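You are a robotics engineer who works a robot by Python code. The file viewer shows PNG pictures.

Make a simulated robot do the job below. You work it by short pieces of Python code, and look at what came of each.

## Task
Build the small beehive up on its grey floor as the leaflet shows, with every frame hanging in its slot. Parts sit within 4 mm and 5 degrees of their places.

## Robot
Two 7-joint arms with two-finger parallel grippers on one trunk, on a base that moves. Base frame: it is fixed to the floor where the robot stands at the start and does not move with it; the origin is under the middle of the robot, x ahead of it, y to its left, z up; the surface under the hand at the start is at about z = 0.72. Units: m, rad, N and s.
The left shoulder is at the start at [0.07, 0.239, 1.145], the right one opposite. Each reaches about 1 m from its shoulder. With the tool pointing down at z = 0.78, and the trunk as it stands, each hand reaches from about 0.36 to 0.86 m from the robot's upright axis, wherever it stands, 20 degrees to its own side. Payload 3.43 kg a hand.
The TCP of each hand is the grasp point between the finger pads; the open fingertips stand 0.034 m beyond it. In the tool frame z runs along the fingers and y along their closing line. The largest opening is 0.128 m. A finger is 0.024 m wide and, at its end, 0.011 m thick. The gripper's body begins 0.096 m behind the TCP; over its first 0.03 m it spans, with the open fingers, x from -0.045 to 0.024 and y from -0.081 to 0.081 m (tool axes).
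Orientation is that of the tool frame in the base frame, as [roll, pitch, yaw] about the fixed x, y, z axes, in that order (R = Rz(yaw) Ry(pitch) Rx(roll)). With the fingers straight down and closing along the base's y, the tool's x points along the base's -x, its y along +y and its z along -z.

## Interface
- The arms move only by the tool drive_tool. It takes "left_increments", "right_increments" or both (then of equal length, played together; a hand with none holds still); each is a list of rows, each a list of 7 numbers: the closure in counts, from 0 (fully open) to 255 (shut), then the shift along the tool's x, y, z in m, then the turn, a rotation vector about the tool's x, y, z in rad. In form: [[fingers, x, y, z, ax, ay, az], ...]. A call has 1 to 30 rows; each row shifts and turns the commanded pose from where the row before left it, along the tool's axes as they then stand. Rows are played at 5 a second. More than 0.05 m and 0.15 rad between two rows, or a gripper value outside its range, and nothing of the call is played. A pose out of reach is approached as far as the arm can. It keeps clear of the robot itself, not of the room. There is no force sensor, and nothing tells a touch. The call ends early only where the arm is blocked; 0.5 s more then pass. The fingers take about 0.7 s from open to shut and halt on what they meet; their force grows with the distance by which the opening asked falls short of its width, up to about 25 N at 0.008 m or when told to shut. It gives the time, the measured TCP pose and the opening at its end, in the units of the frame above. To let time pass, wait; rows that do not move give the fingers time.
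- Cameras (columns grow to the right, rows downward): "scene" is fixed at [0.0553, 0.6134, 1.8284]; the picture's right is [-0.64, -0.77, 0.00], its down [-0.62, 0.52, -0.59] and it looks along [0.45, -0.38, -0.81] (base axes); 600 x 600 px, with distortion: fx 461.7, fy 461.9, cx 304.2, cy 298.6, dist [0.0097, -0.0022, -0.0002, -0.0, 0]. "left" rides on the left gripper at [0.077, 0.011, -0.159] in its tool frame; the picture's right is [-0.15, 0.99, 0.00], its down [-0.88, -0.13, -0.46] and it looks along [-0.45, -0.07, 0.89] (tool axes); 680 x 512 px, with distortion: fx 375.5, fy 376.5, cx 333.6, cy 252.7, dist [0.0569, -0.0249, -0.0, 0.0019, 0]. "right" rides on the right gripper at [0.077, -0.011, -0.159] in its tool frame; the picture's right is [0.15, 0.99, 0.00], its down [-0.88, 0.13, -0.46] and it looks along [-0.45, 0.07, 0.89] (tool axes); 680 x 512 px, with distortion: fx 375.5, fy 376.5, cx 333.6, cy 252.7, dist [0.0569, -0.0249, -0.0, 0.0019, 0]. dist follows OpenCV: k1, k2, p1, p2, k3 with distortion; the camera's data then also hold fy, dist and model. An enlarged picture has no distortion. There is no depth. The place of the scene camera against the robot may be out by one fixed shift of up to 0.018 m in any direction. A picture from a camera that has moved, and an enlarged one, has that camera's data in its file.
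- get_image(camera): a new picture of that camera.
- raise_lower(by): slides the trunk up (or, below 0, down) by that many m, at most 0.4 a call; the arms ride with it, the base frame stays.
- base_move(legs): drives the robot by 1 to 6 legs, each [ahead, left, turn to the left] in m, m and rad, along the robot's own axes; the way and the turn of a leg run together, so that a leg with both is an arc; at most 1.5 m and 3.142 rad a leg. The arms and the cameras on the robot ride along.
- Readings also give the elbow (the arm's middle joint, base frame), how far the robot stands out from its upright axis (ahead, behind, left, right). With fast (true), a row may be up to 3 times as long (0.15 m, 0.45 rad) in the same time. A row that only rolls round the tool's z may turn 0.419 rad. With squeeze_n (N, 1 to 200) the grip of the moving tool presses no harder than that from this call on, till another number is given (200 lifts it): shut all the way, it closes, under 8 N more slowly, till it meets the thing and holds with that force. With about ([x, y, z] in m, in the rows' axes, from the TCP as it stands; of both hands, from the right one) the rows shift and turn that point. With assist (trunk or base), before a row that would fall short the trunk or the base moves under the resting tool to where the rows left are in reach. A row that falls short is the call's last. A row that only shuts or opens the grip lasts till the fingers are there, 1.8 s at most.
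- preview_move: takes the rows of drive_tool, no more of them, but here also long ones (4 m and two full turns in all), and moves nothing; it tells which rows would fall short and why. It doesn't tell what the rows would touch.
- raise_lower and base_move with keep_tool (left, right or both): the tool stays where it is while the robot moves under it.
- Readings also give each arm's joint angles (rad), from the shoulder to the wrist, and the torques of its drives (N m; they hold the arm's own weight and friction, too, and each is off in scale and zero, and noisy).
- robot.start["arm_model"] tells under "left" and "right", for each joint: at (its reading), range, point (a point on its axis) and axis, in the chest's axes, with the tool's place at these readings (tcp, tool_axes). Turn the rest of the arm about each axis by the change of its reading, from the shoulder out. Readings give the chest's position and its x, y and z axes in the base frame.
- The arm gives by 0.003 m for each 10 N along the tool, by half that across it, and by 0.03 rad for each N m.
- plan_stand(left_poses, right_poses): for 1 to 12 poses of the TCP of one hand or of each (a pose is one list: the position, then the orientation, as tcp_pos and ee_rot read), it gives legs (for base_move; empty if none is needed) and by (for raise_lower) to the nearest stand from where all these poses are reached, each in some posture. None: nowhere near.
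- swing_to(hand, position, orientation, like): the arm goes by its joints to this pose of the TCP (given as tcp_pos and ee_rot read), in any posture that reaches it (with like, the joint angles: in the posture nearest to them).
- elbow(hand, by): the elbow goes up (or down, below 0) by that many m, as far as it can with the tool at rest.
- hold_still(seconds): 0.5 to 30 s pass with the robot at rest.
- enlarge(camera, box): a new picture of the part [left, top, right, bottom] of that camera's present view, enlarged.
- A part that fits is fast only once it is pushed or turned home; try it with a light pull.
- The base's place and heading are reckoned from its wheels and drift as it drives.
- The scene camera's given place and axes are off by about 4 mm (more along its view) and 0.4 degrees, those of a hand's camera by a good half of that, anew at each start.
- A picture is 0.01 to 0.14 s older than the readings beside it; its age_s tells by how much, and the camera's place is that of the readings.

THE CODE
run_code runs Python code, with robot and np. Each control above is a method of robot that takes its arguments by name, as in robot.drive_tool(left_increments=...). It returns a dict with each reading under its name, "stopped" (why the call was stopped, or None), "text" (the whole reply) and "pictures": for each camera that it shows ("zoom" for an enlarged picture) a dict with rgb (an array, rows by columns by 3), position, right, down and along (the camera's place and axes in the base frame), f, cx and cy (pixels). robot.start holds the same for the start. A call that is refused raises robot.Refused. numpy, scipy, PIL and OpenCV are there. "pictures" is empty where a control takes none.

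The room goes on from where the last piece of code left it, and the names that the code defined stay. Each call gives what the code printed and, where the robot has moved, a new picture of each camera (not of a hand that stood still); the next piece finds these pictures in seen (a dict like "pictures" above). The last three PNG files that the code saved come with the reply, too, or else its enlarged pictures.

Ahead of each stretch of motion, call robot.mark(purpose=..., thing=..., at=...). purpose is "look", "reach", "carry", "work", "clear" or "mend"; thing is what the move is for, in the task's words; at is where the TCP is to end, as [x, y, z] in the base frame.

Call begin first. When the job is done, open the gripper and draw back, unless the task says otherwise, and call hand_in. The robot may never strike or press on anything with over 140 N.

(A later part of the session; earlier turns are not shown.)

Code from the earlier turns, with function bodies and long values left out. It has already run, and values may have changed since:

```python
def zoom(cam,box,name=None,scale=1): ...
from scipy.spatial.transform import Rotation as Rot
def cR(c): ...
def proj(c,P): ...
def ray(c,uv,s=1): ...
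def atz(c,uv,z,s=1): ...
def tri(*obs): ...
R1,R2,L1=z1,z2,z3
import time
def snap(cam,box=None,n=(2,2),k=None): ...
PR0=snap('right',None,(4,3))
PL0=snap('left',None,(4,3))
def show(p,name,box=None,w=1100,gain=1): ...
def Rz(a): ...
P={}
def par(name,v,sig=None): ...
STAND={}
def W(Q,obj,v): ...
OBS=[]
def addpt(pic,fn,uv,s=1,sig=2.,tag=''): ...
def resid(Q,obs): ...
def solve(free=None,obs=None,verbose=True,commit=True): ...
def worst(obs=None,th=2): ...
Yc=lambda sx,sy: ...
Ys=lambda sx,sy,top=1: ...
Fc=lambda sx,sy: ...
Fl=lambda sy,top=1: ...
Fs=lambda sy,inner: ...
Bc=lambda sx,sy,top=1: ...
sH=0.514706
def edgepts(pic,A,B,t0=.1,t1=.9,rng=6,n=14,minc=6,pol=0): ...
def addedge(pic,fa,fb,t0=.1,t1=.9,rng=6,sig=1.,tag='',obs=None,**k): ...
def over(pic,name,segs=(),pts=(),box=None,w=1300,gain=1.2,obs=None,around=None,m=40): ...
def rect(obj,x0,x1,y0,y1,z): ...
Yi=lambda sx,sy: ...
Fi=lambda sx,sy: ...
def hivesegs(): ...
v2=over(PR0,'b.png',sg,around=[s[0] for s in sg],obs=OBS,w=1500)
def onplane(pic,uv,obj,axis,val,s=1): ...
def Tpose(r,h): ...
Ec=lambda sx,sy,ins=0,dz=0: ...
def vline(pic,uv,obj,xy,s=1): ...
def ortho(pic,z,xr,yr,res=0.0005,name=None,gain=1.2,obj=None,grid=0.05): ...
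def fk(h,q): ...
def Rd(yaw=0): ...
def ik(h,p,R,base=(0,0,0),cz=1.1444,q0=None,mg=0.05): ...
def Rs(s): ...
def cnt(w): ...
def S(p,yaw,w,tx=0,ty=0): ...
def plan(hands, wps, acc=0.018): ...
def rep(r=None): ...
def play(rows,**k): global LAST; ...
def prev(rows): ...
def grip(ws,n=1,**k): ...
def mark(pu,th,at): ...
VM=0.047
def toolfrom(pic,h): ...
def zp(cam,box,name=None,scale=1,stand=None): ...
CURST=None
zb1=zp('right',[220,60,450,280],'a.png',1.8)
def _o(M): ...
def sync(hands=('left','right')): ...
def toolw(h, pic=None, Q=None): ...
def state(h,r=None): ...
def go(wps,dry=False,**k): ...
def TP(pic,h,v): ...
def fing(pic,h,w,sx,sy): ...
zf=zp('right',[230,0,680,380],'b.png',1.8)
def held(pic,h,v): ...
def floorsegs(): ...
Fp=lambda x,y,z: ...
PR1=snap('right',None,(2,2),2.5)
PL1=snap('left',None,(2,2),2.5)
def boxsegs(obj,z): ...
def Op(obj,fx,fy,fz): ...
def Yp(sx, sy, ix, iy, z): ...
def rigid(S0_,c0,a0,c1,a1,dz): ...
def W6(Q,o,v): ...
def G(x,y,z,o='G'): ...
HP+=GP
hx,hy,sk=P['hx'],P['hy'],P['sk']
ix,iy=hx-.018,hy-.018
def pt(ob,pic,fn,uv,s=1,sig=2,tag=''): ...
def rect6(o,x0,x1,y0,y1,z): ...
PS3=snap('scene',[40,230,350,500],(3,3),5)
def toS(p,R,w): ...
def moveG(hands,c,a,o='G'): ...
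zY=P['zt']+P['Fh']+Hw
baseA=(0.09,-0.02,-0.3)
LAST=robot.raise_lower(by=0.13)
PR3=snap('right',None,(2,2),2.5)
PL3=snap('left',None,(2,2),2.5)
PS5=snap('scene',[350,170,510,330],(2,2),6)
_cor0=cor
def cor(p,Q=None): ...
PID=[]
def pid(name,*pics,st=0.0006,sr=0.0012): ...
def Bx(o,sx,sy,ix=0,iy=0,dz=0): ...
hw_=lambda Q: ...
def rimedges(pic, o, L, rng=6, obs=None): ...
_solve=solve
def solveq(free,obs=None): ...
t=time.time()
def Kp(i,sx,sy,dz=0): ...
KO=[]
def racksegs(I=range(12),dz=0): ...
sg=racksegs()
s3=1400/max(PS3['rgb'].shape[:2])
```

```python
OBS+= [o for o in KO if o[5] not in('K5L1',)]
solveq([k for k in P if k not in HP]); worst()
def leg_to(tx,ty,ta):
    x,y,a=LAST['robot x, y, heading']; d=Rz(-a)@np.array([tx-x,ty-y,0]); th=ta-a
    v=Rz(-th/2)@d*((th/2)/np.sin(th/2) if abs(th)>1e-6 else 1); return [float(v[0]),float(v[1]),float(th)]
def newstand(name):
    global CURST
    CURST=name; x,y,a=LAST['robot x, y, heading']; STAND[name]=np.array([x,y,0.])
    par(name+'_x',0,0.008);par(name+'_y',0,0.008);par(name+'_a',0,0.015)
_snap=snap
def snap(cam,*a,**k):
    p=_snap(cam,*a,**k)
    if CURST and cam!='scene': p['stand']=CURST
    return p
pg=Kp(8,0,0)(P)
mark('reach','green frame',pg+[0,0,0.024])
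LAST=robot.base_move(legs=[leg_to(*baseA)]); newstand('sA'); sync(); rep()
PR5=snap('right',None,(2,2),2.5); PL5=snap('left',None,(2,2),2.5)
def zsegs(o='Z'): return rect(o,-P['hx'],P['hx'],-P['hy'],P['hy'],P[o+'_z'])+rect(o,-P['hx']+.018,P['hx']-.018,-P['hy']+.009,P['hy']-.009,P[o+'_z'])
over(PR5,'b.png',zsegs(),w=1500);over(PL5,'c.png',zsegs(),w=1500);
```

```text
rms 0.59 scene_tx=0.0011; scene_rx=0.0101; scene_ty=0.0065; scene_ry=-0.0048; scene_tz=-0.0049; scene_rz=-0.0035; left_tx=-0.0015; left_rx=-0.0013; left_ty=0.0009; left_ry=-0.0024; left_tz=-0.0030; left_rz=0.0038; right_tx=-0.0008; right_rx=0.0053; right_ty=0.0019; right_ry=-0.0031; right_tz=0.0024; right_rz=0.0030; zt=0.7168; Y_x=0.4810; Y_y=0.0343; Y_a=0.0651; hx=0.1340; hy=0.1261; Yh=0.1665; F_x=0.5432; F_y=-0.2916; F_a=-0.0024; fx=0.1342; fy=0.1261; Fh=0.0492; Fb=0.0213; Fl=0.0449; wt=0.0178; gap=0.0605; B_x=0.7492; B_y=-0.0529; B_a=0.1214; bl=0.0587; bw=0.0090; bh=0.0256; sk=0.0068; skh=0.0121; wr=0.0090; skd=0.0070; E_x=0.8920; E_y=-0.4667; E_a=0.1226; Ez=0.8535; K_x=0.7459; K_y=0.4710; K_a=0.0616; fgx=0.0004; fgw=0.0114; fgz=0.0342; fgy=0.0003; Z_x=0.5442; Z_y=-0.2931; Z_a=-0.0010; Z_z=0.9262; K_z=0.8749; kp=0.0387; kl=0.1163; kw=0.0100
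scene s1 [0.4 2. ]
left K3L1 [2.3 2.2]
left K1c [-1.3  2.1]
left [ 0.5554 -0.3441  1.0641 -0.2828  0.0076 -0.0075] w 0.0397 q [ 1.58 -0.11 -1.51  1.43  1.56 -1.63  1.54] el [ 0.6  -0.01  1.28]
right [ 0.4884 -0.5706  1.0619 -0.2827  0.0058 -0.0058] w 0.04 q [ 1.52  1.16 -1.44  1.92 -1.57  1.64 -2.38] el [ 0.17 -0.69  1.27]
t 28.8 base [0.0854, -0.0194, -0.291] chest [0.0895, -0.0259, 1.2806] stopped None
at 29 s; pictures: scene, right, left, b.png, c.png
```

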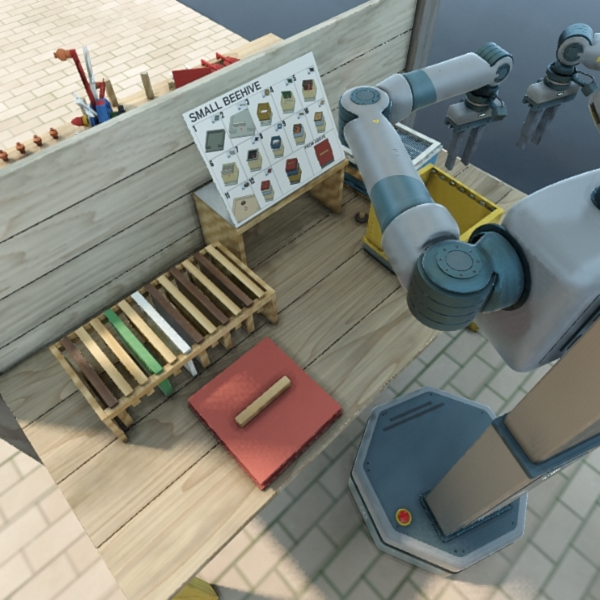

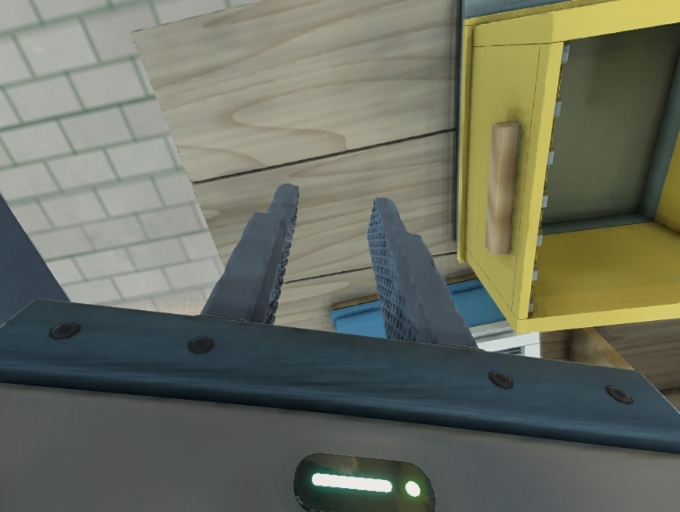

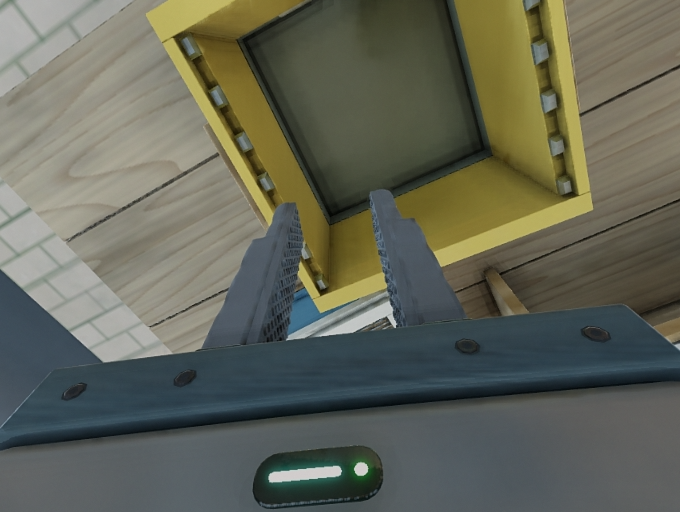

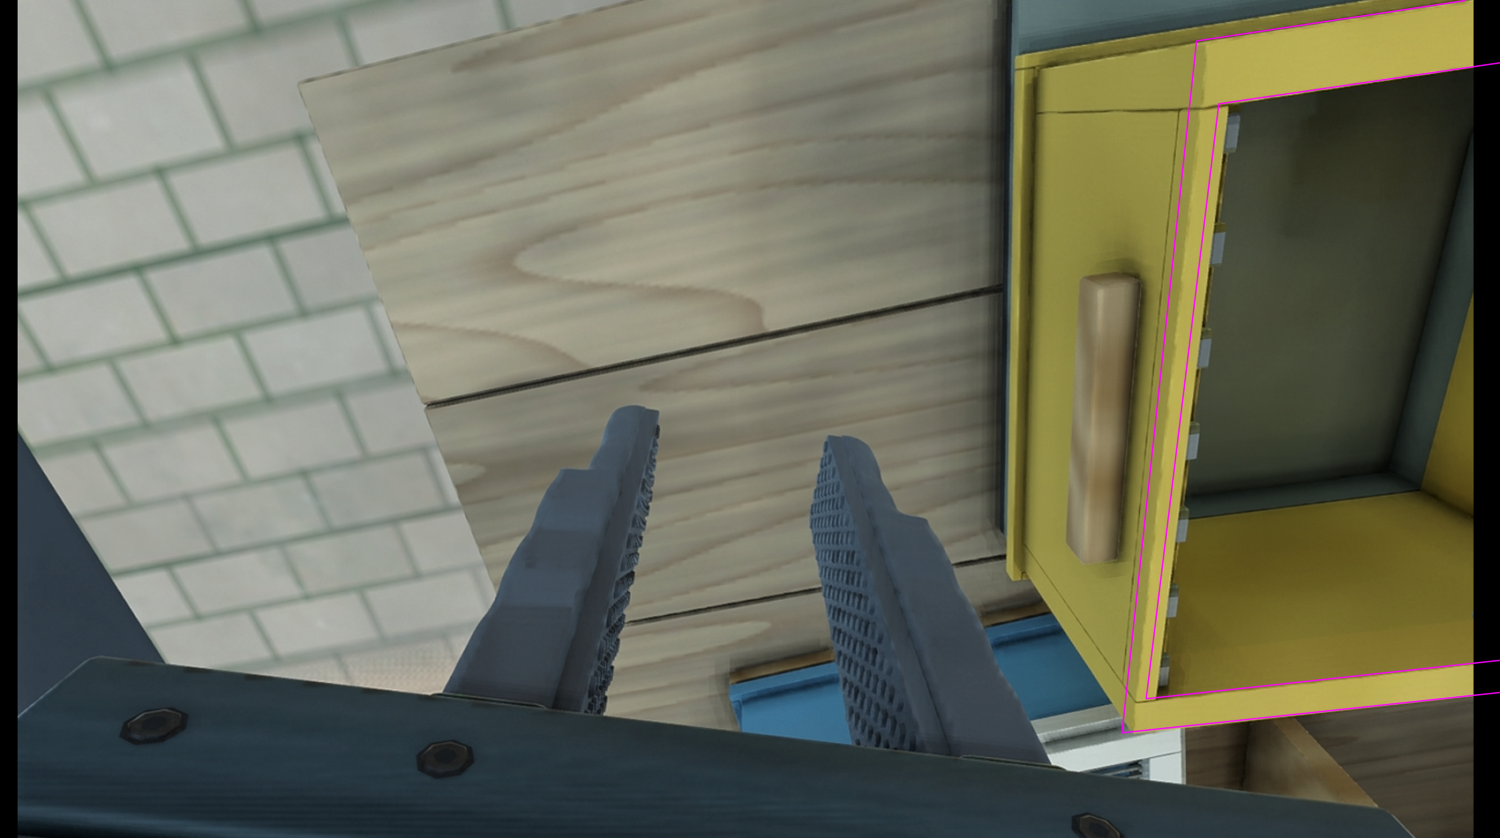

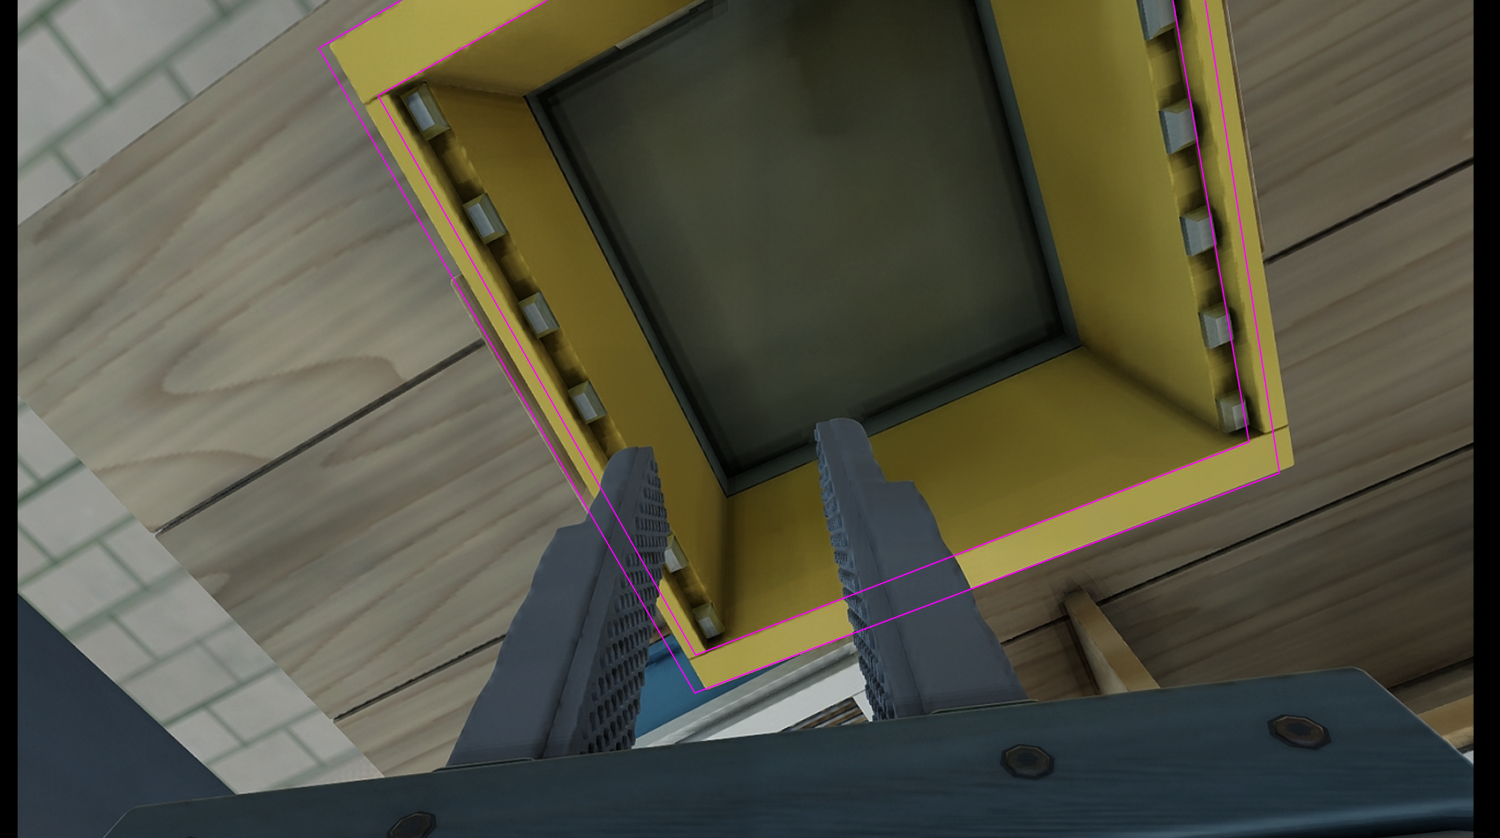

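```python
k5=pid('r5',PR5)+pid('l5',PL5); s=1500/PR5['rgb'].shape[1]; ob=[]
pt(ob,PR5,Bx('Z',-1,-1),(1207,42),s,3);pt(ob,PR5,Bx('Z',1,-1),(1135,731),s,3);pt(ob,PL5,Bx('Z',-1,-1),(329,44),s,3);pt(ob,PL5,Bx('Z',1,-1),(705,689),s,3);pt(ob,PL5,Bx('Z',1,1),(1294,465),s,3)
SK=lambda n:[n+'_x',n+'_y',n+'_a']
solveq(SK('sA'),ob)
rimedges(PR5,'Z',[('R','o',.1,.9),('R','i',.1,.9),('F','o',.05,.35),('F','i',.05,.35),('B','o',.05,.55),('B','i',.05,.55)],5,ob)
rimedges(PL5,'Z',[('R','o',.03,.28),('R','i',.03,.6),('F','o',.02,.1),('F','i',.03,.25),('B','o',.03,.24),('B','o',.55,.97),('B','i',.03,.24),('B','i',.55,.97),('L','o',.4,.95),('L','i',.4,.95),('L','b',.3,.9),('R','b',.1,.9)],5,ob)
solveq(SK('sA')+k5,ob); worst(ob); OBS+=ob
pg=Kp(8,0,0)(P); ka=P['K_a']
hov=pg+Rz(ka)@[-0.03,0,0.15]
l0=state('left')
w=[({'left':S([0.60,0.1,1.08],-0.1,0.035)},VM,0.2),({'left':S(hov,ka,0.03)},VM,0)]
go(w,dry=True); mark('reach','green frame',pg+[0,0,0.024]); go(w); rep()
PL6=snap('left',[0,0,680,380],(2,2),2.5)
over(PL6,'a.png',racksegs(),w=1600);
```

```text
rms 0.27 sA_x=0.0022; sA_y=-0.0012; sA_a=-0.0073
rms 0.44 sA_x=0.0023; sA_y=-0.0006; sA_a=-0.0071
22 rows; every row is in reach
22 rows left err [ 2.1  2.4 -1.  -4.1 -7.8  0.2] w 0.0307
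left [ 0.7121  0.568   1.0239  0.0575 -0.0078  0.0002] w 0.0307 q [ 1.31  1.6  -1.36  1.46  1.59 -1.52  0.22] el [0.36 0.59 1.28]
right [ 0.4868 -0.574   1.0619 -0.2897  0.0058 -0.0059] w 0.04 q [ 1.52  1.16 -1.44  1.92 -1.57  1.64 -2.39] el [ 0.17 -0.69  1.27]
t 34.4 base [0.0855, -0.0193, -0.291] chest [0.089, -0.0207, 1.2777] stopped None
at 34 s; pictures: scene, left, a.png
```

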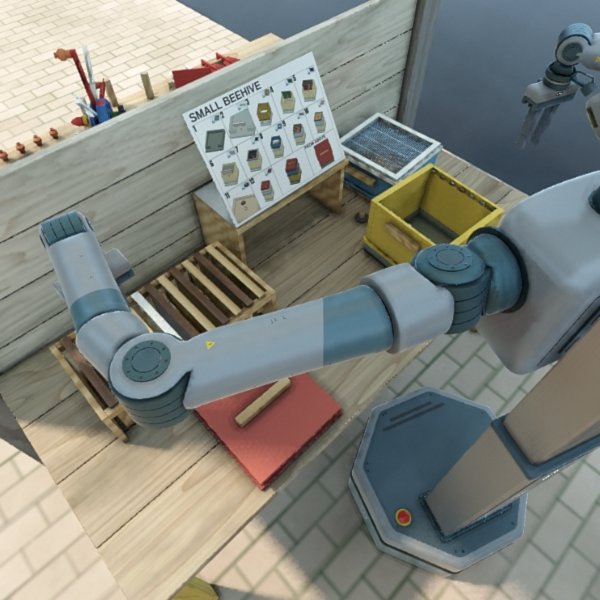

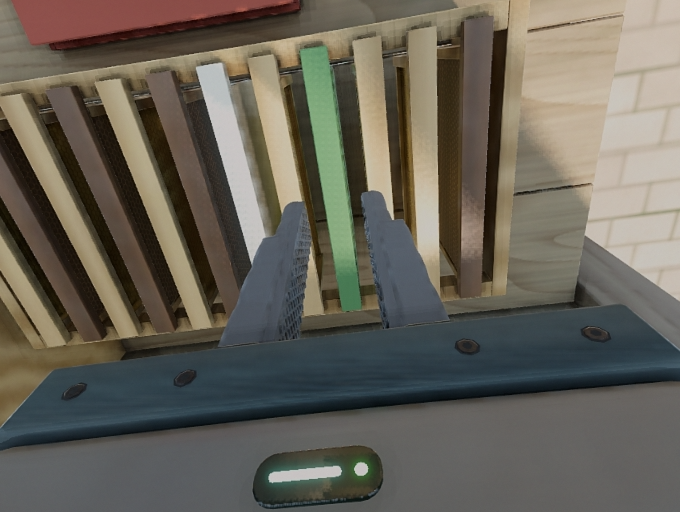

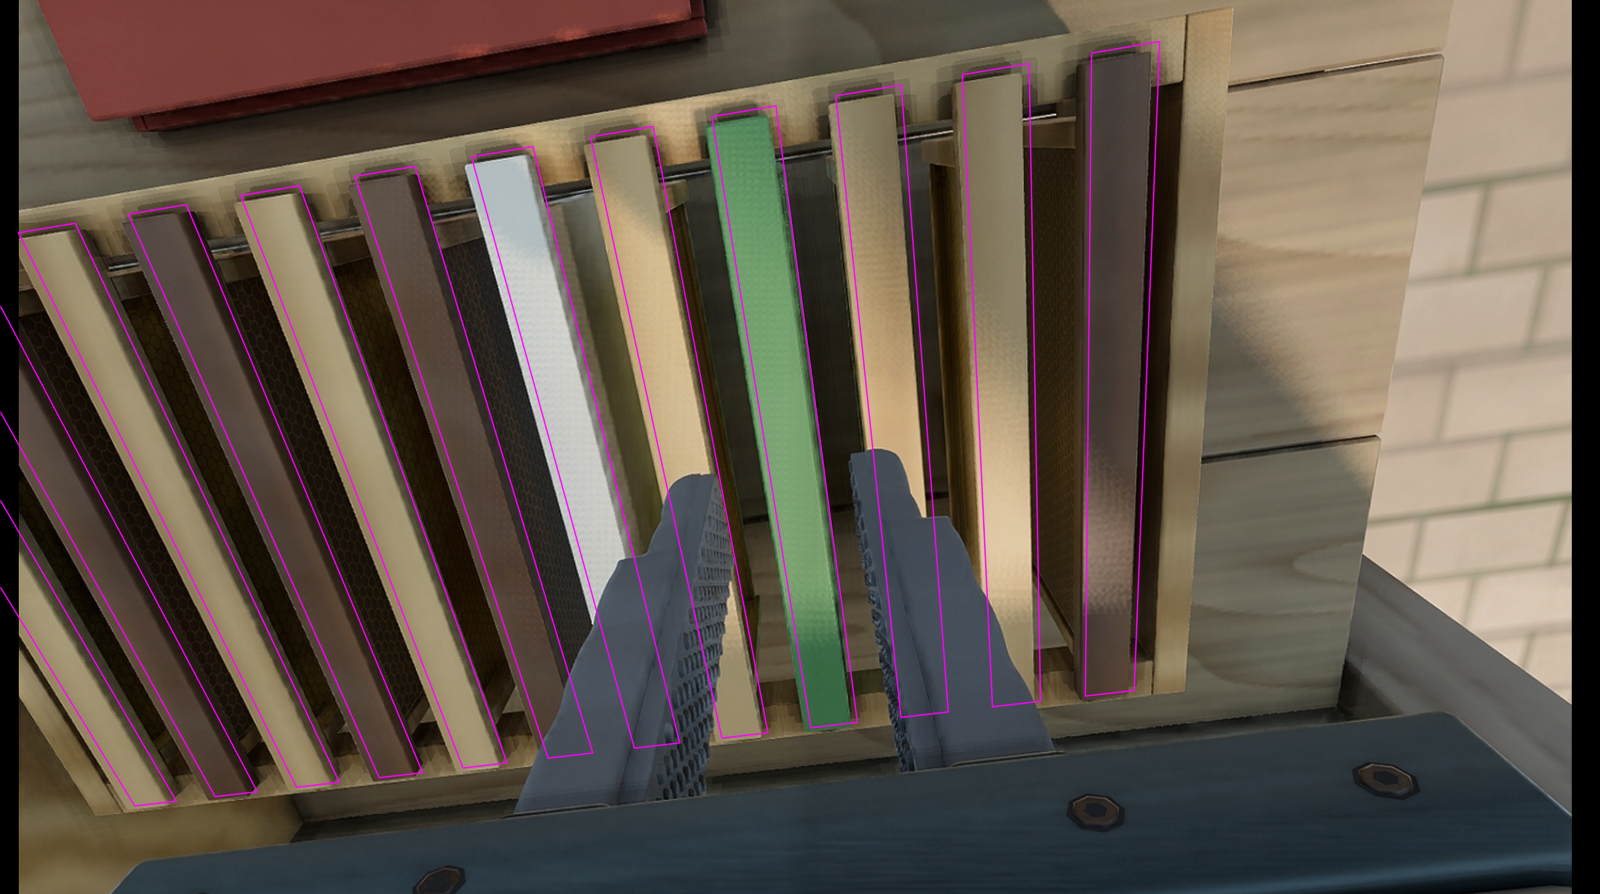

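```python
k6=pid('l6',PL6); s=1600/PL6['rgb'].shape[1]; ob=[]
for uv,i,sx,sy in[((707,124),8,-1,-1),((769,115),8,-1,1),((804,729),8,1,-1),((850,724),8,1,1),((465,163),6,-1,-1),((1150,52),11,-1,1),((1135,696),11,1,1),((237,203),4,-1,-1),((294,789),4,1,-1),((759,737),7,1,1),((1022,74),10,-1,1)]: pt(ob,PL6,Kp(i,sx,sy),uv,s,3,f'K6c{i}')
OBS+=ob
solveq([k for k in P if k not in HP])
ob=[]
for i in range(2,12):
    t1={2:.95,3:.95,4:.95,5:.7,6:.6,7:.42,8:.95,9:.42,10:.7,11:.95}[i]
    addedge(PL6,Kp(i,-1,-1 if i<9 else 1),Kp(i,1,-1 if i<9 else 1),.05,t1,5,1,f'K6s{i}',ob)
    if i in(7,9): addedge(PL6,Kp(i,-1,1 if i<9 else -1),Kp(i,1,1 if i<9 else -1),.05,t1,4,1.5,f'K6t{i}',ob)
    addedge(PL6,Kp(i,-1,-1),Kp(i,-1,1),.2,.8,5,1.2,f'K6n{i}',ob,n=7)
    if i in(2,3,4,5,7,8,11): addedge(PL6,Kp(i,1,-1),Kp(i,1,1),.25,.8,5,1.2,f'K6f{i}',ob,n=7)
OBS+=ob
for i in range(12): par(f'k{i}x',0,0.0003);par(f'k{i}y',0,0.0003)
solveq([k for k in P if k not in HP]); worst(); print({k:round(P[k]*1000,1) for k in k6})
over(PL6,'a.png',racksegs(),w=1600,obs=ob);
```

```text
rms 2.57 scene_tx=0.0007; scene_rx=0.0097; scene_ty=0.0065; scene_ry=-0.0054; scene_tz=-0.0036; scene_rz=-0.0038; left_tx=-0.0013; left_rx=-0.0014; left_ty=0.0009; left_ry=-0.0015; left_tz=-0.0029; left_rz=0.0035; right_tx=-0.0008; right_rx=0.0050; right_ty=0.0019; right_ry=-0.0032; right_tz=0.0024; right_rz=0.0028; zt=0.7174; Y_x=0.4810; Y_y=0.0342; Y_a=0.0647; hx=0.1339; hy=0.1260; Yh=0.1661; F_x=0.5431; F_y=-0.2915; F_a=-0.0028; fx=0.1341; fy=0.1260; Fh=0.0490; Fb=0.0212; Fl=0.0448; wt=0.0178; gap=0.0605; B_x=0.7489; B_y=-0.0531; B_a=0.1211; bl=0.0586; bw=0.0089; bh=0.0256; sk=0.0067; skh=0.0120; wr=0.0090; skd=0.0070; E_x=0.8915; E_y=-0.4667; E_a=0.1222; Ez=0.8538; K_x=0.7455; K_y=0.4704; K_a=0.0611; fgx=0.0004; fgw=0.0114;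 fgz=0.0342; fgy=0.0003; Z_x=0.5440; Z_y=-0.2928; Z_a=-0.0008; Z_z=0.9267; K_z=0.8758; kp=0.0386; kl=0.1159; kw=0.0100; sA_x=0.0014; sA_y=-0.0007; sA_a=-0.0053
no edge left K6f5
rms 2.42 scene_tx=0.0009; scene_rx=0.0097; scene_ty=0.0064; scene_ry=-0.0052; scene_tz=-0.0035; scene_rz=-0.0042; left_tx=-0.0013; left_rx=-0.0012; left_ty=0.0008; left_ry=-0.0015; left_tz=-0.0029; left_rz=0.0032; right_tx=-0.0008; right_rx=0.0051; right_ty=0.0019; right_ry=-0.0031; right_tz=0.0024; right_rz=0.0026; zt=0.7175; Y_x=0.4811; Y_y=0.0342; Y_a=0.0645; hx=0.1339; hy=0.1260; Yh=0.1661; F_x=0.5431; F_y=-0.2915; F_a=-0.0030; fx=0.1341; fy=0.1260; Fh=0.0489; Fb=0.0211; Fl=0.0448; wt=0.0178; gap=0.0605; B_x=0.7490; B_y=-0.0532; B_a=0.1208; bl=0.0586; bw=0.0089; bh=0.0256; sk=0.0067; skh=0.0120; wr=0.0090; skd=0.0069; E_x=0.8914; E_y=-0.4668; E_a=0.1218; Ez=0.8539; K_x=0.7454; K_y=0.4702; K_a=0.0608; fgx=0.0004; fgw=0.0114; fgz=0.0342; fgy=0.0003; Z_x=0.5439; Z_y=-0.2928; Z_a=-0.0012; Z_z=0.9267; K_z=0.8765; kp=0.0386; kl=0.1158; kw=0.0100; sA_x=0.0014; sA_y=-0.0005; sA_a=-0.0057; k0x=-0.0001; k0y=0.0000; k1x=-0.0001; k1y=0.0002; k2x=0.0001; k2y=0.0002; k3x=0.0000; k3y=-0.0004; k4x=0.0001; k4y=-0.0000; k5x=0.0001; k5y=-0.0001; k6x=0.0000; k6y=0.0000; k7x=-0.0000; k7y=-0.0001; k8x=0.0000; k8y=0.0000; k9x=-0.0000; k9y=0.0000; k10x=-0.0000; k10y=0.0000; k11x=-0.0001; k11y=0.0001
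scene s1 [0.4 2.1]
left K1c [-1.2  2.1]
left K6c11 [-2.4 -0.2]
left K6c4 [54.  -5.5]
left K6f3 [-0.7  2.2]
{'l6_tx': np.float64(-0.2), 'l6_rx': np.float64(0.8), 'l6_ty': np.float64(0.4), 'l6_ry': np.float64(0.5), 'l6_tz': np.float64(-0.4), 'l6_rz': np.float64(-0.1)}
at 34 s; pictures: a.png
```

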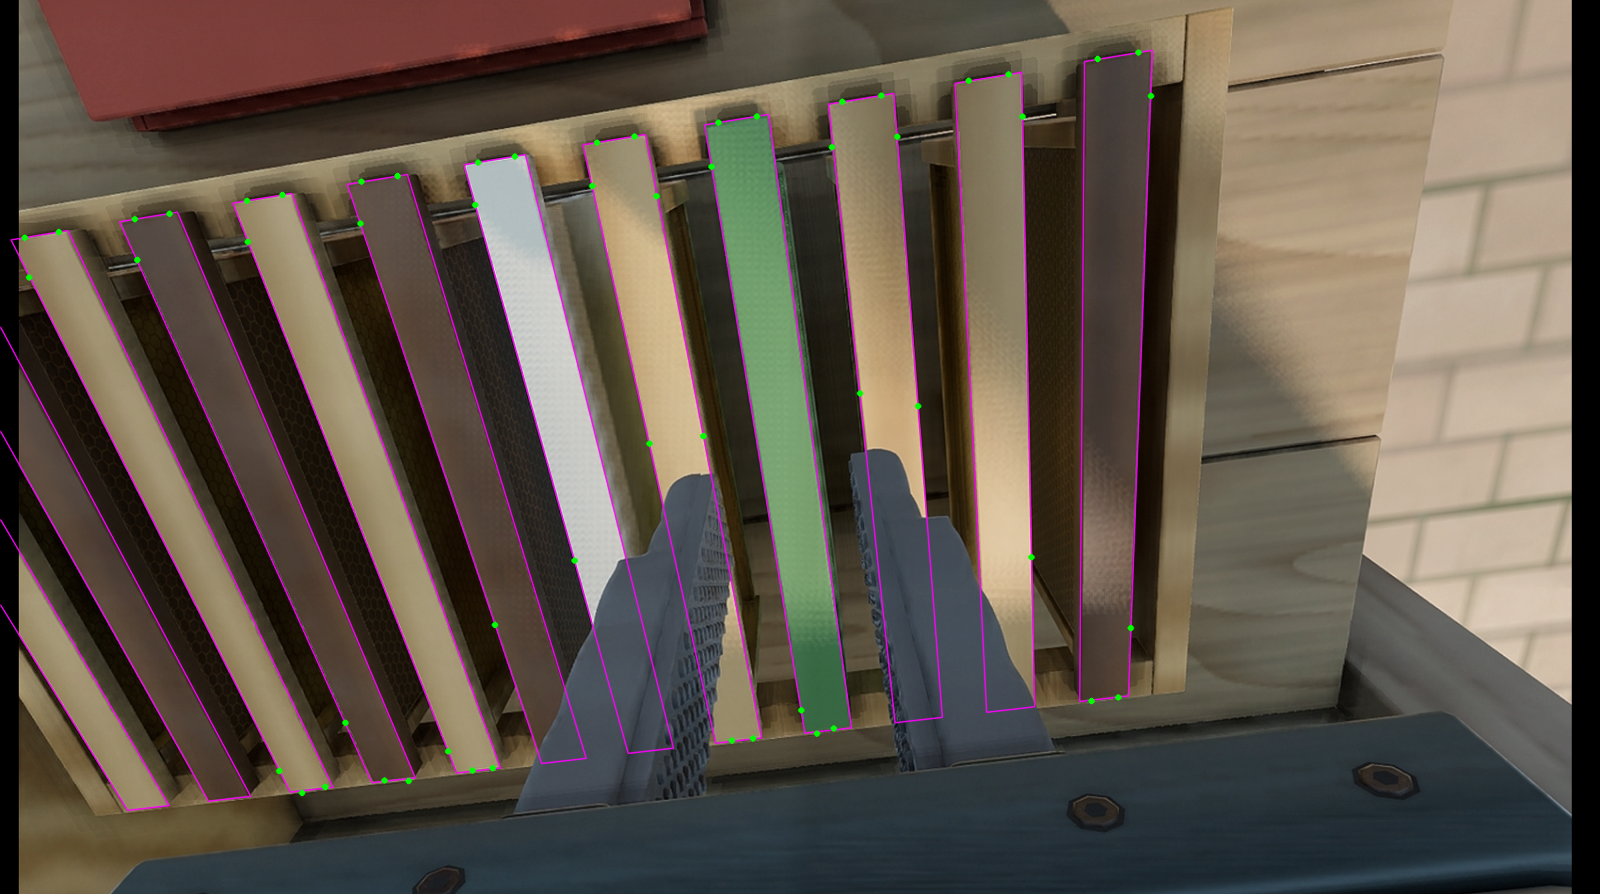

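```python
OBS[:]=[o for o in OBS if not(o[5]=='K6c4' and np.abs(resid(P,[o])[0]).max()>10)]
solveq([k for k in P if k not in HP])
GD=0.020
def kgrasp(i): return Kp(i,0,0)(P)+[0,0,GD]
g=kgrasp(8); ka=P['K_a']
mark('reach','green frame',g)
go([({'left':S(g+[0,0,0.06],ka,0.028)},0.035,0.03),({'left':S(g,ka,0.028)},0.016,0)])
zg=zp('left',[170,0,510,340]); over(zg,'a.png',racksegs(),w=1224); print(state('left')[:3]-g)
```

```text
rms 0.56 scene_tx=0.0009; scene_rx=0.0097; scene_ty=0.0063; scene_ry=-0.0052; scene_tz=-0.0035; scene_rz=-0.0043; left_tx=-0.0013; left_rx=-0.0010; left_ty=0.0008; left_ry=-0.0015; left_tz=-0.0029; left_rz=0.0032; right_tx=-0.0008; right_rx=0.0051; right_ty=0.0019; right_ry=-0.0031; right_tz=0.0024; right_rz=0.0026; zt=0.7176; Y_x=0.4811; Y_y=0.0342; Y_a=0.0645; hx=0.1339; hy=0.1260; Yh=0.1661; F_x=0.5431; F_y=-0.2915; F_a=-0.0030; fx=0.1341; fy=0.1260; Fh=0.0489; Fb=0.0211; Fl=0.0448; wt=0.0178; gap=0.0605; B_x=0.7490; B_y=-0.0532; B_a=0.1208; bl=0.0586; bw=0.0089; bh=0.0256; sk=0.0067; skh=0.0120; wr=0.0090; skd=0.0069; E_x=0.8914; E_y=-0.4668; E_a=0.1218; Ez=0.8539; K_x=0.7454; K_y=0.4702; K_a=0.0608; fgx=0.0004; fgw=0.0114; fgz=0.0342; fgy=0.0003; Z_x=0.5439; Z_y=-0.2928; Z_a=-0.0013; Z_z=0.9267; K_z=0.8765; kp=0.0386; kl=0.1158; kw=0.0100; sA_x=0.0014; sA_y=-0.0005; sA_a=-0.0057; k0x=-0.0001; k0y=0.0000; k1x=-0.0001; k1y=0.0002; k2x=0.0001; k2y=0.0001; k3x=0.0000; k3y=-0.0004; k4x=0.0001; k4y=0.0000; k5x=0.0001; k5y=-0.0001; k6x=0.0000; k6y=0.0000; k7x=-0.0000; k7y=-0.0001; k8x=0.0000; k8y=0.0000; k9x=-0.0000; k9y=0.0000; k10x=-0.0000; k10y=0.0000; k11x=-0.0001; k11y=0.0001
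8 rows left err [-2.6  1.3 -0.3  5.2 -1.2  0.9] w 0.0276
[-0.0026  0.0013 -0.0003]
at 36 s; pictures: scene, left, a.png
```

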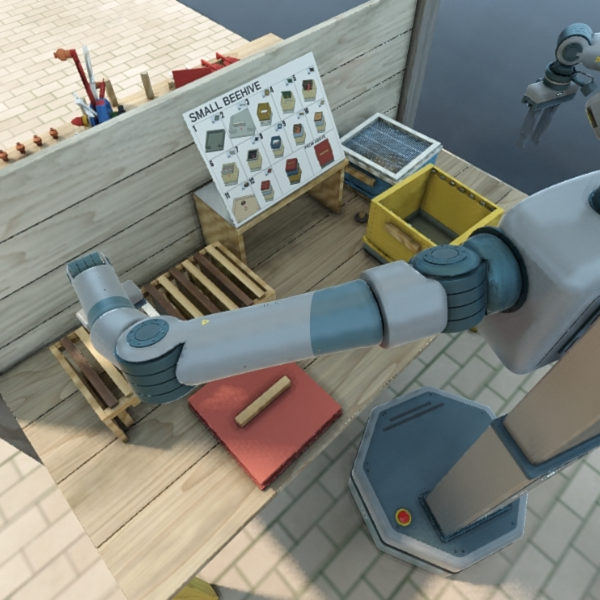

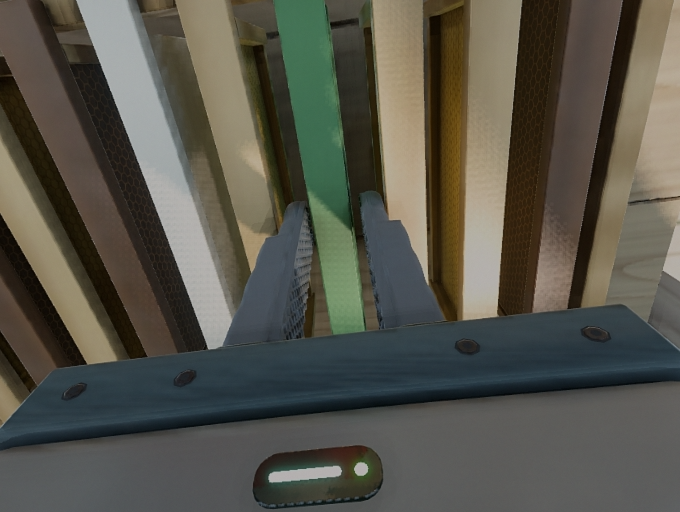

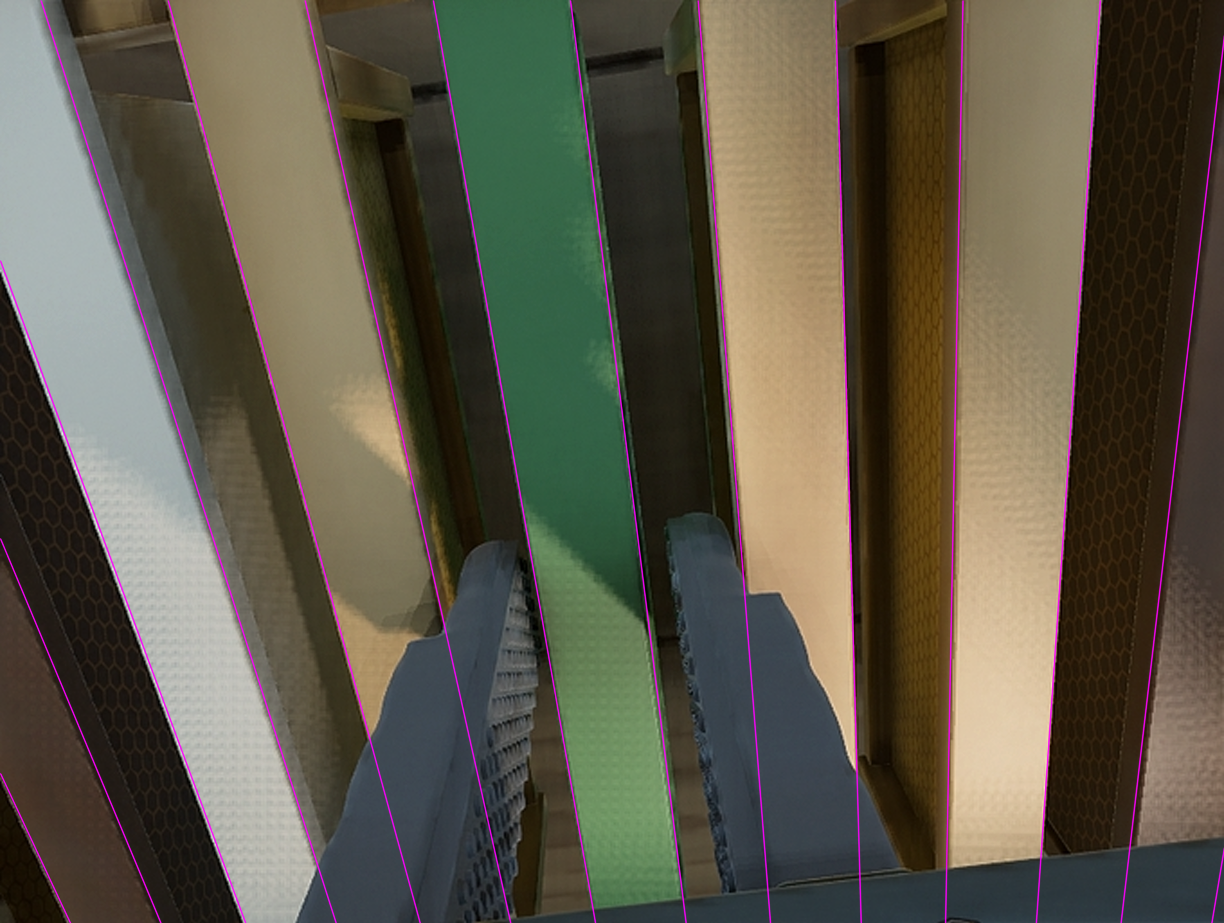

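```python
HELD={}
def take(i):
    grip({'left':0}); sync(['left']); p,R=toolw('left')
    c=R.T@(Kp(i,0,0)(P)-p); d=R.T@(Rz(P['K_a'])@[-1,0,0]); HELD.update(c=np.array([c[0],0,c[2]]),pitch=np.arcsin(d[2])); print('in hand',c*1000,'pitch',HELD['pitch'])
def barpose(p=None,R=None):
    if p is None: p,R=toolw('left')
    return p+R@HELD['c'],R@Rot.from_rotvec([0,-HELD['pitch'],0]).as_matrix()
def toolfor(c,yaw,w=0):
    R=Rd(yaw)@Rot.from_rotvec([0,HELD['pitch'],0]).as_matrix(); return toS(np.array(c)-R@HELD['c'],R,w)
def slot(o,j,dz=0,dy=0,dx=0): return W(P,o,[0.09-0.036*j+dx,dy,P[o+'_z']+dz])   # j=0 is the rear slot
take(8)
c0=barpose()[0]; ya=P['Z_a']-np.pi/2; zc_=P['Z_z']+0.168
w=[({'left':toolfor([c0[0],c0[1],zc_],P['K_a'])},0.04,0.06),({'left':toolfor(slot('Z',0,0.168),ya)},VM,0)]
go(w,dry=True); mark('carry','green frame',slot('Z',0,0.017)); go(w); sync(['right']); rep()
print('bar',barpose()[0]-slot('Z',0))
PL7=snap('left',[100,0,580,380],(2,2),3); PR7=snap('right',[380,0,680,380],(1,2),3); PS7=snap('scene',[350,100,520,300],(2,2),6)
def heldsegs(H=0.145):
    c,R=barpose(); kl,kw=P['kl'],P['kw']; f=lambda x,y,z:c+R@[x,y,z]; s=[]
    for L_,z in((kl,0),(0.103,H)):
        q=[f(L_,kw,z),f(L_,-kw,z),f(-L_,-kw,z),f(-L_,kw,z)]; s+=[(q[i],q[(i+1)%4]) for i in range(4)]
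    return s
over(PL7,'a.png',zsegs()+heldsegs(),w=1300);over(PR7,'b.png',zsegs()+heldsegs(),w=1100);over(PS7,'c.png',zsegs()+heldsegs(),w=1200,gain=1);
```

```text
{'left': 0.0214}
in hand [-1.9892 -1.3701 19.634 ] pitch -0.0018886598163400123
26 rows; every row is in reach
26 rows left err [-1.2 -1.4 -0.8 -4.2 -1.5  1.6] w 0.0214
left [ 0.6328 -0.2922  1.1136 -1.5763 -0.0034  0.0016] w 0.0214 q [ 1.61  0.04 -1.41  1.4   1.58 -1.73  0.09] el [0.63 0.05 1.3 ]
right [ 0.4868 -0.5716  1.0611 -0.2884  0.0056 -0.0065] w 0.04 q [ 1.54  1.16 -1.46  1.92 -1.56  1.65 -2.38] el [ 0.17 -0.69  1.27]
t 43.4 base [0.0855, -0.0193, -0.291] chest [0.0889, -0.0246, 1.2721] stopped None
bar [-0.0012 -0.0014  0.1672]
at 43 s; pictures: scene, left, a.png, b.png, c.png
```

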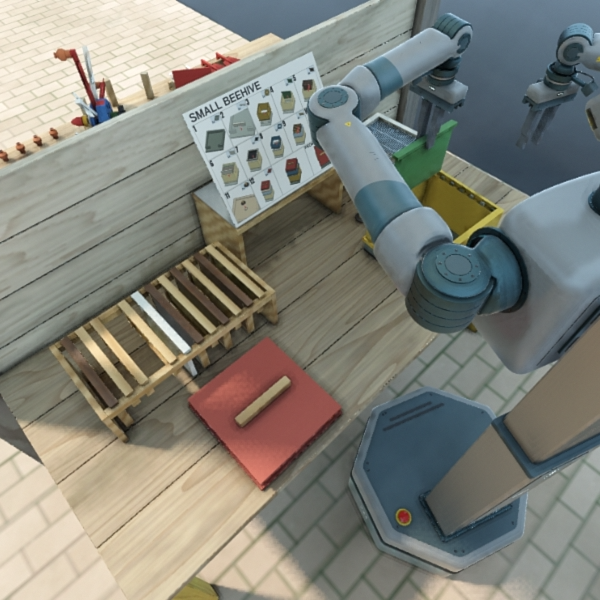

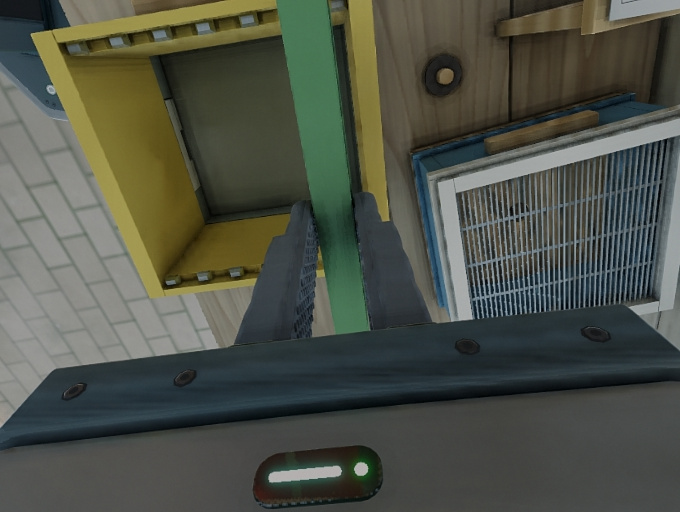

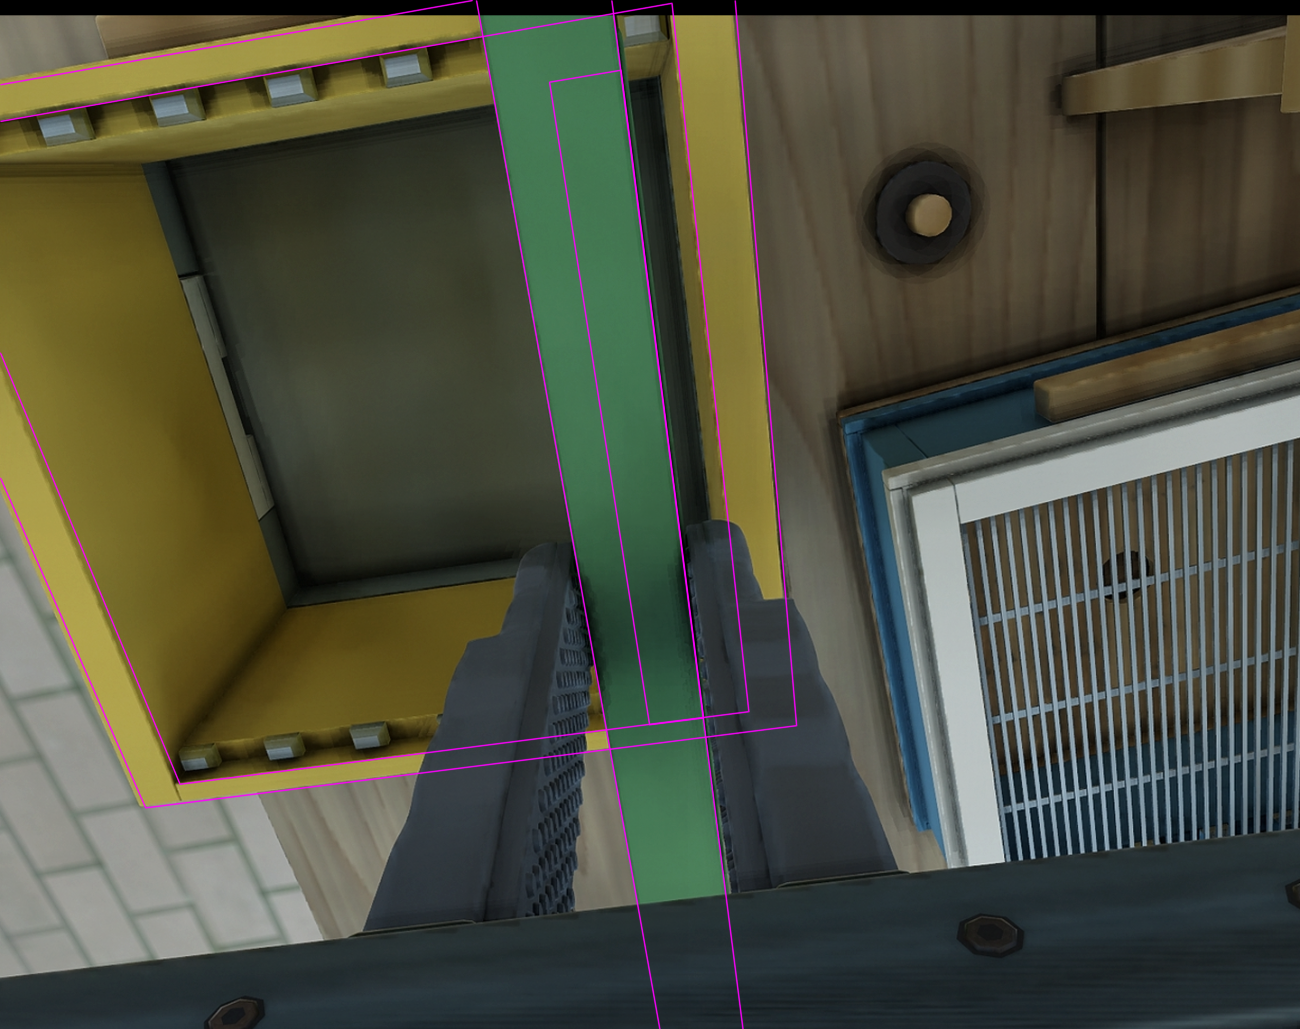

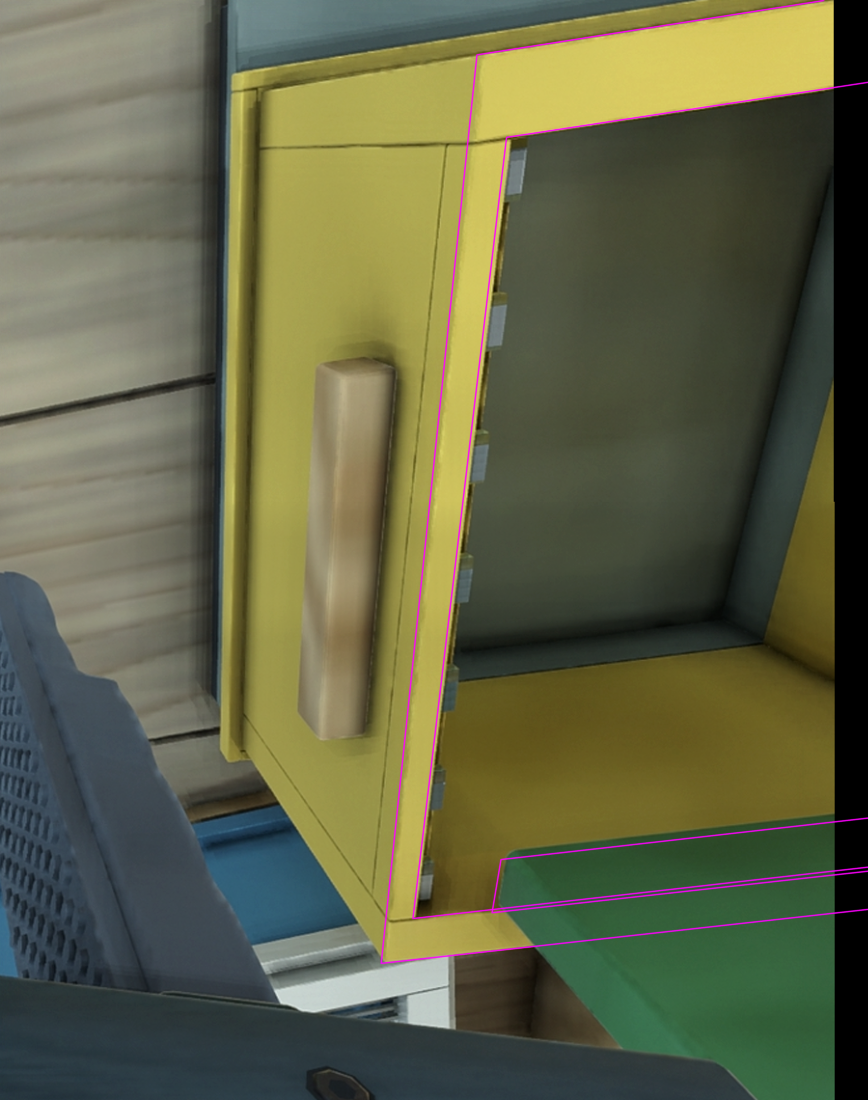

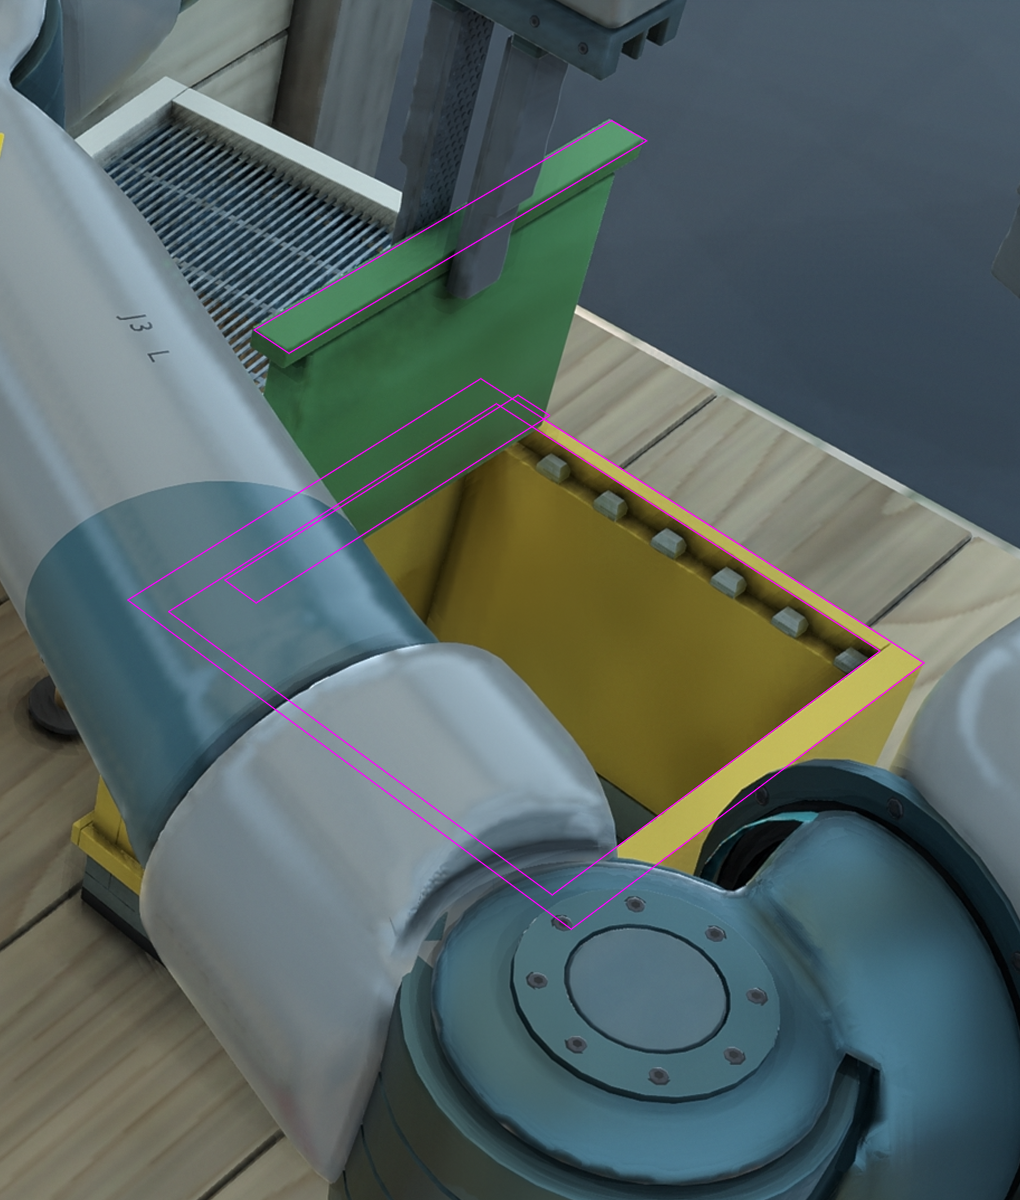

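```python
k7=pid('l7',PL7)+pid('r7',PR7); ob=[]
rimedges(PL7,'Z',[('R','o',.03,.42),('R','i',.03,.38),('F','o',.03,.45),('F','i',.03,.55),('B','o',.33,.95),('B','i',.4,.95),('L','o',.3,.7),('L','i',.25,.75),('F','b',.1,.9)],5,ob)
rimedges(PR7,'Z',[('R','o',.1,.9),('R','i',.1,.9),('F','o',.05,.35),('F','i',.05,.35),('B','o',.03,.18)],5,ob)
rimedges(PS7,'Z',[('R','o',.05,.8),('F','o',.05,.35),('F','i',.05,.6)],4,ob)
s=1300/max(PL7['rgb'].shape[:2]); pt(ob,PL7,Ec(-1,1),(912,492),s,3,'E');pt(ob,PL7,Ec(-1,1,.018),(959,522),s,3,'E')
OBS+=ob
FREE=lambda:[k for k in P if k not in HP]
def solveg(pr=('left','right','scene','Z_','E_','Ez','sA','K_')):
    _solve(FREE(),None,verbose=False); print('; '.join(f'{k}={v:.4f}' for k,v in P.items() if k.startswith(pr) and k not in PID))
solveg(); worst(ob); print({k:round(P[k]*1000,1) for k in k7})
ya=P['Z_a']-np.pi/2
mark('carry','green frame',slot('Z',0,0.017))
go([({'left':toolfor(slot('Z',0,0.13),ya)},0.025,0.02),({'left':toolfor(slot('Z',0,0.018),ya)},0.035,0)])
print('bar',barpose()[0]-slot('Z',0))
zr=zp('right',[480,220,620,350]); zs=zp('scene',[385,125,485,225])
over(zr,'b.png',zsegs()+heldsegs()[:4],w=1200);over(zs,'c.png',zsegs()+heldsegs()[:4],w=1200,gain=1);
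```

```text
no edge left ZFo
no edge left ZFi
no edge left ZLo
scene_tx=0.0014; scene_rx=0.0095; scene_ty=0.0065; scene_ry=-0.0050; scene_tz=-0.0033; scene_rz=-0.0043; left_tx=-0.0014; left_rx=-0.0009; left_ty=0.0007; left_ry=-0.0017; left_tz=-0.0032; left_rz=0.0031; right_tx=-0.0007; right_rx=0.0051; right_ty=0.0018; right_ry=-0.0030; right_tz=0.0023; right_rz=0.0027; E_x=0.8897; E_y=-0.4646; E_a=0.1209; Ez=0.8560; K_x=0.7450; K_y=0.4700; K_a=0.0609; Z_x=0.5437; Z_y=-0.2927; Z_a=-0.0013; Z_z=0.9269; K_z=0.8768; sA_x=0.0014; sA_y=-0.0008; sA_a=-0.0056
{'l7_tx': np.float64(0.3), 'l7_rx': np.float64(-0.2), 'l7_ty': np.float64(-0.0), 'l7_ry': np.float64(-0.5), 'l7_tz': np.float64(0.4), 'l7_rz': np.float64(0.2), 'r7_tx': np.float64(-0.2), 'r7_rx': np.float64(-0.4), 'r7_ty': np.float64(-0.5), 'r7_ry': np.float64(0.0), 'r7_tz': np.float64(-0.1), 'r7_rz': np.float64(0.1)}
6 rows left err [-1.3  0.8 -1.6 -3.5 -2.4  5.2] w 0.0214
bar [-0.0014  0.0007  0.0164]
at 45 s; pictures: scene, left, b.png, c.png
```

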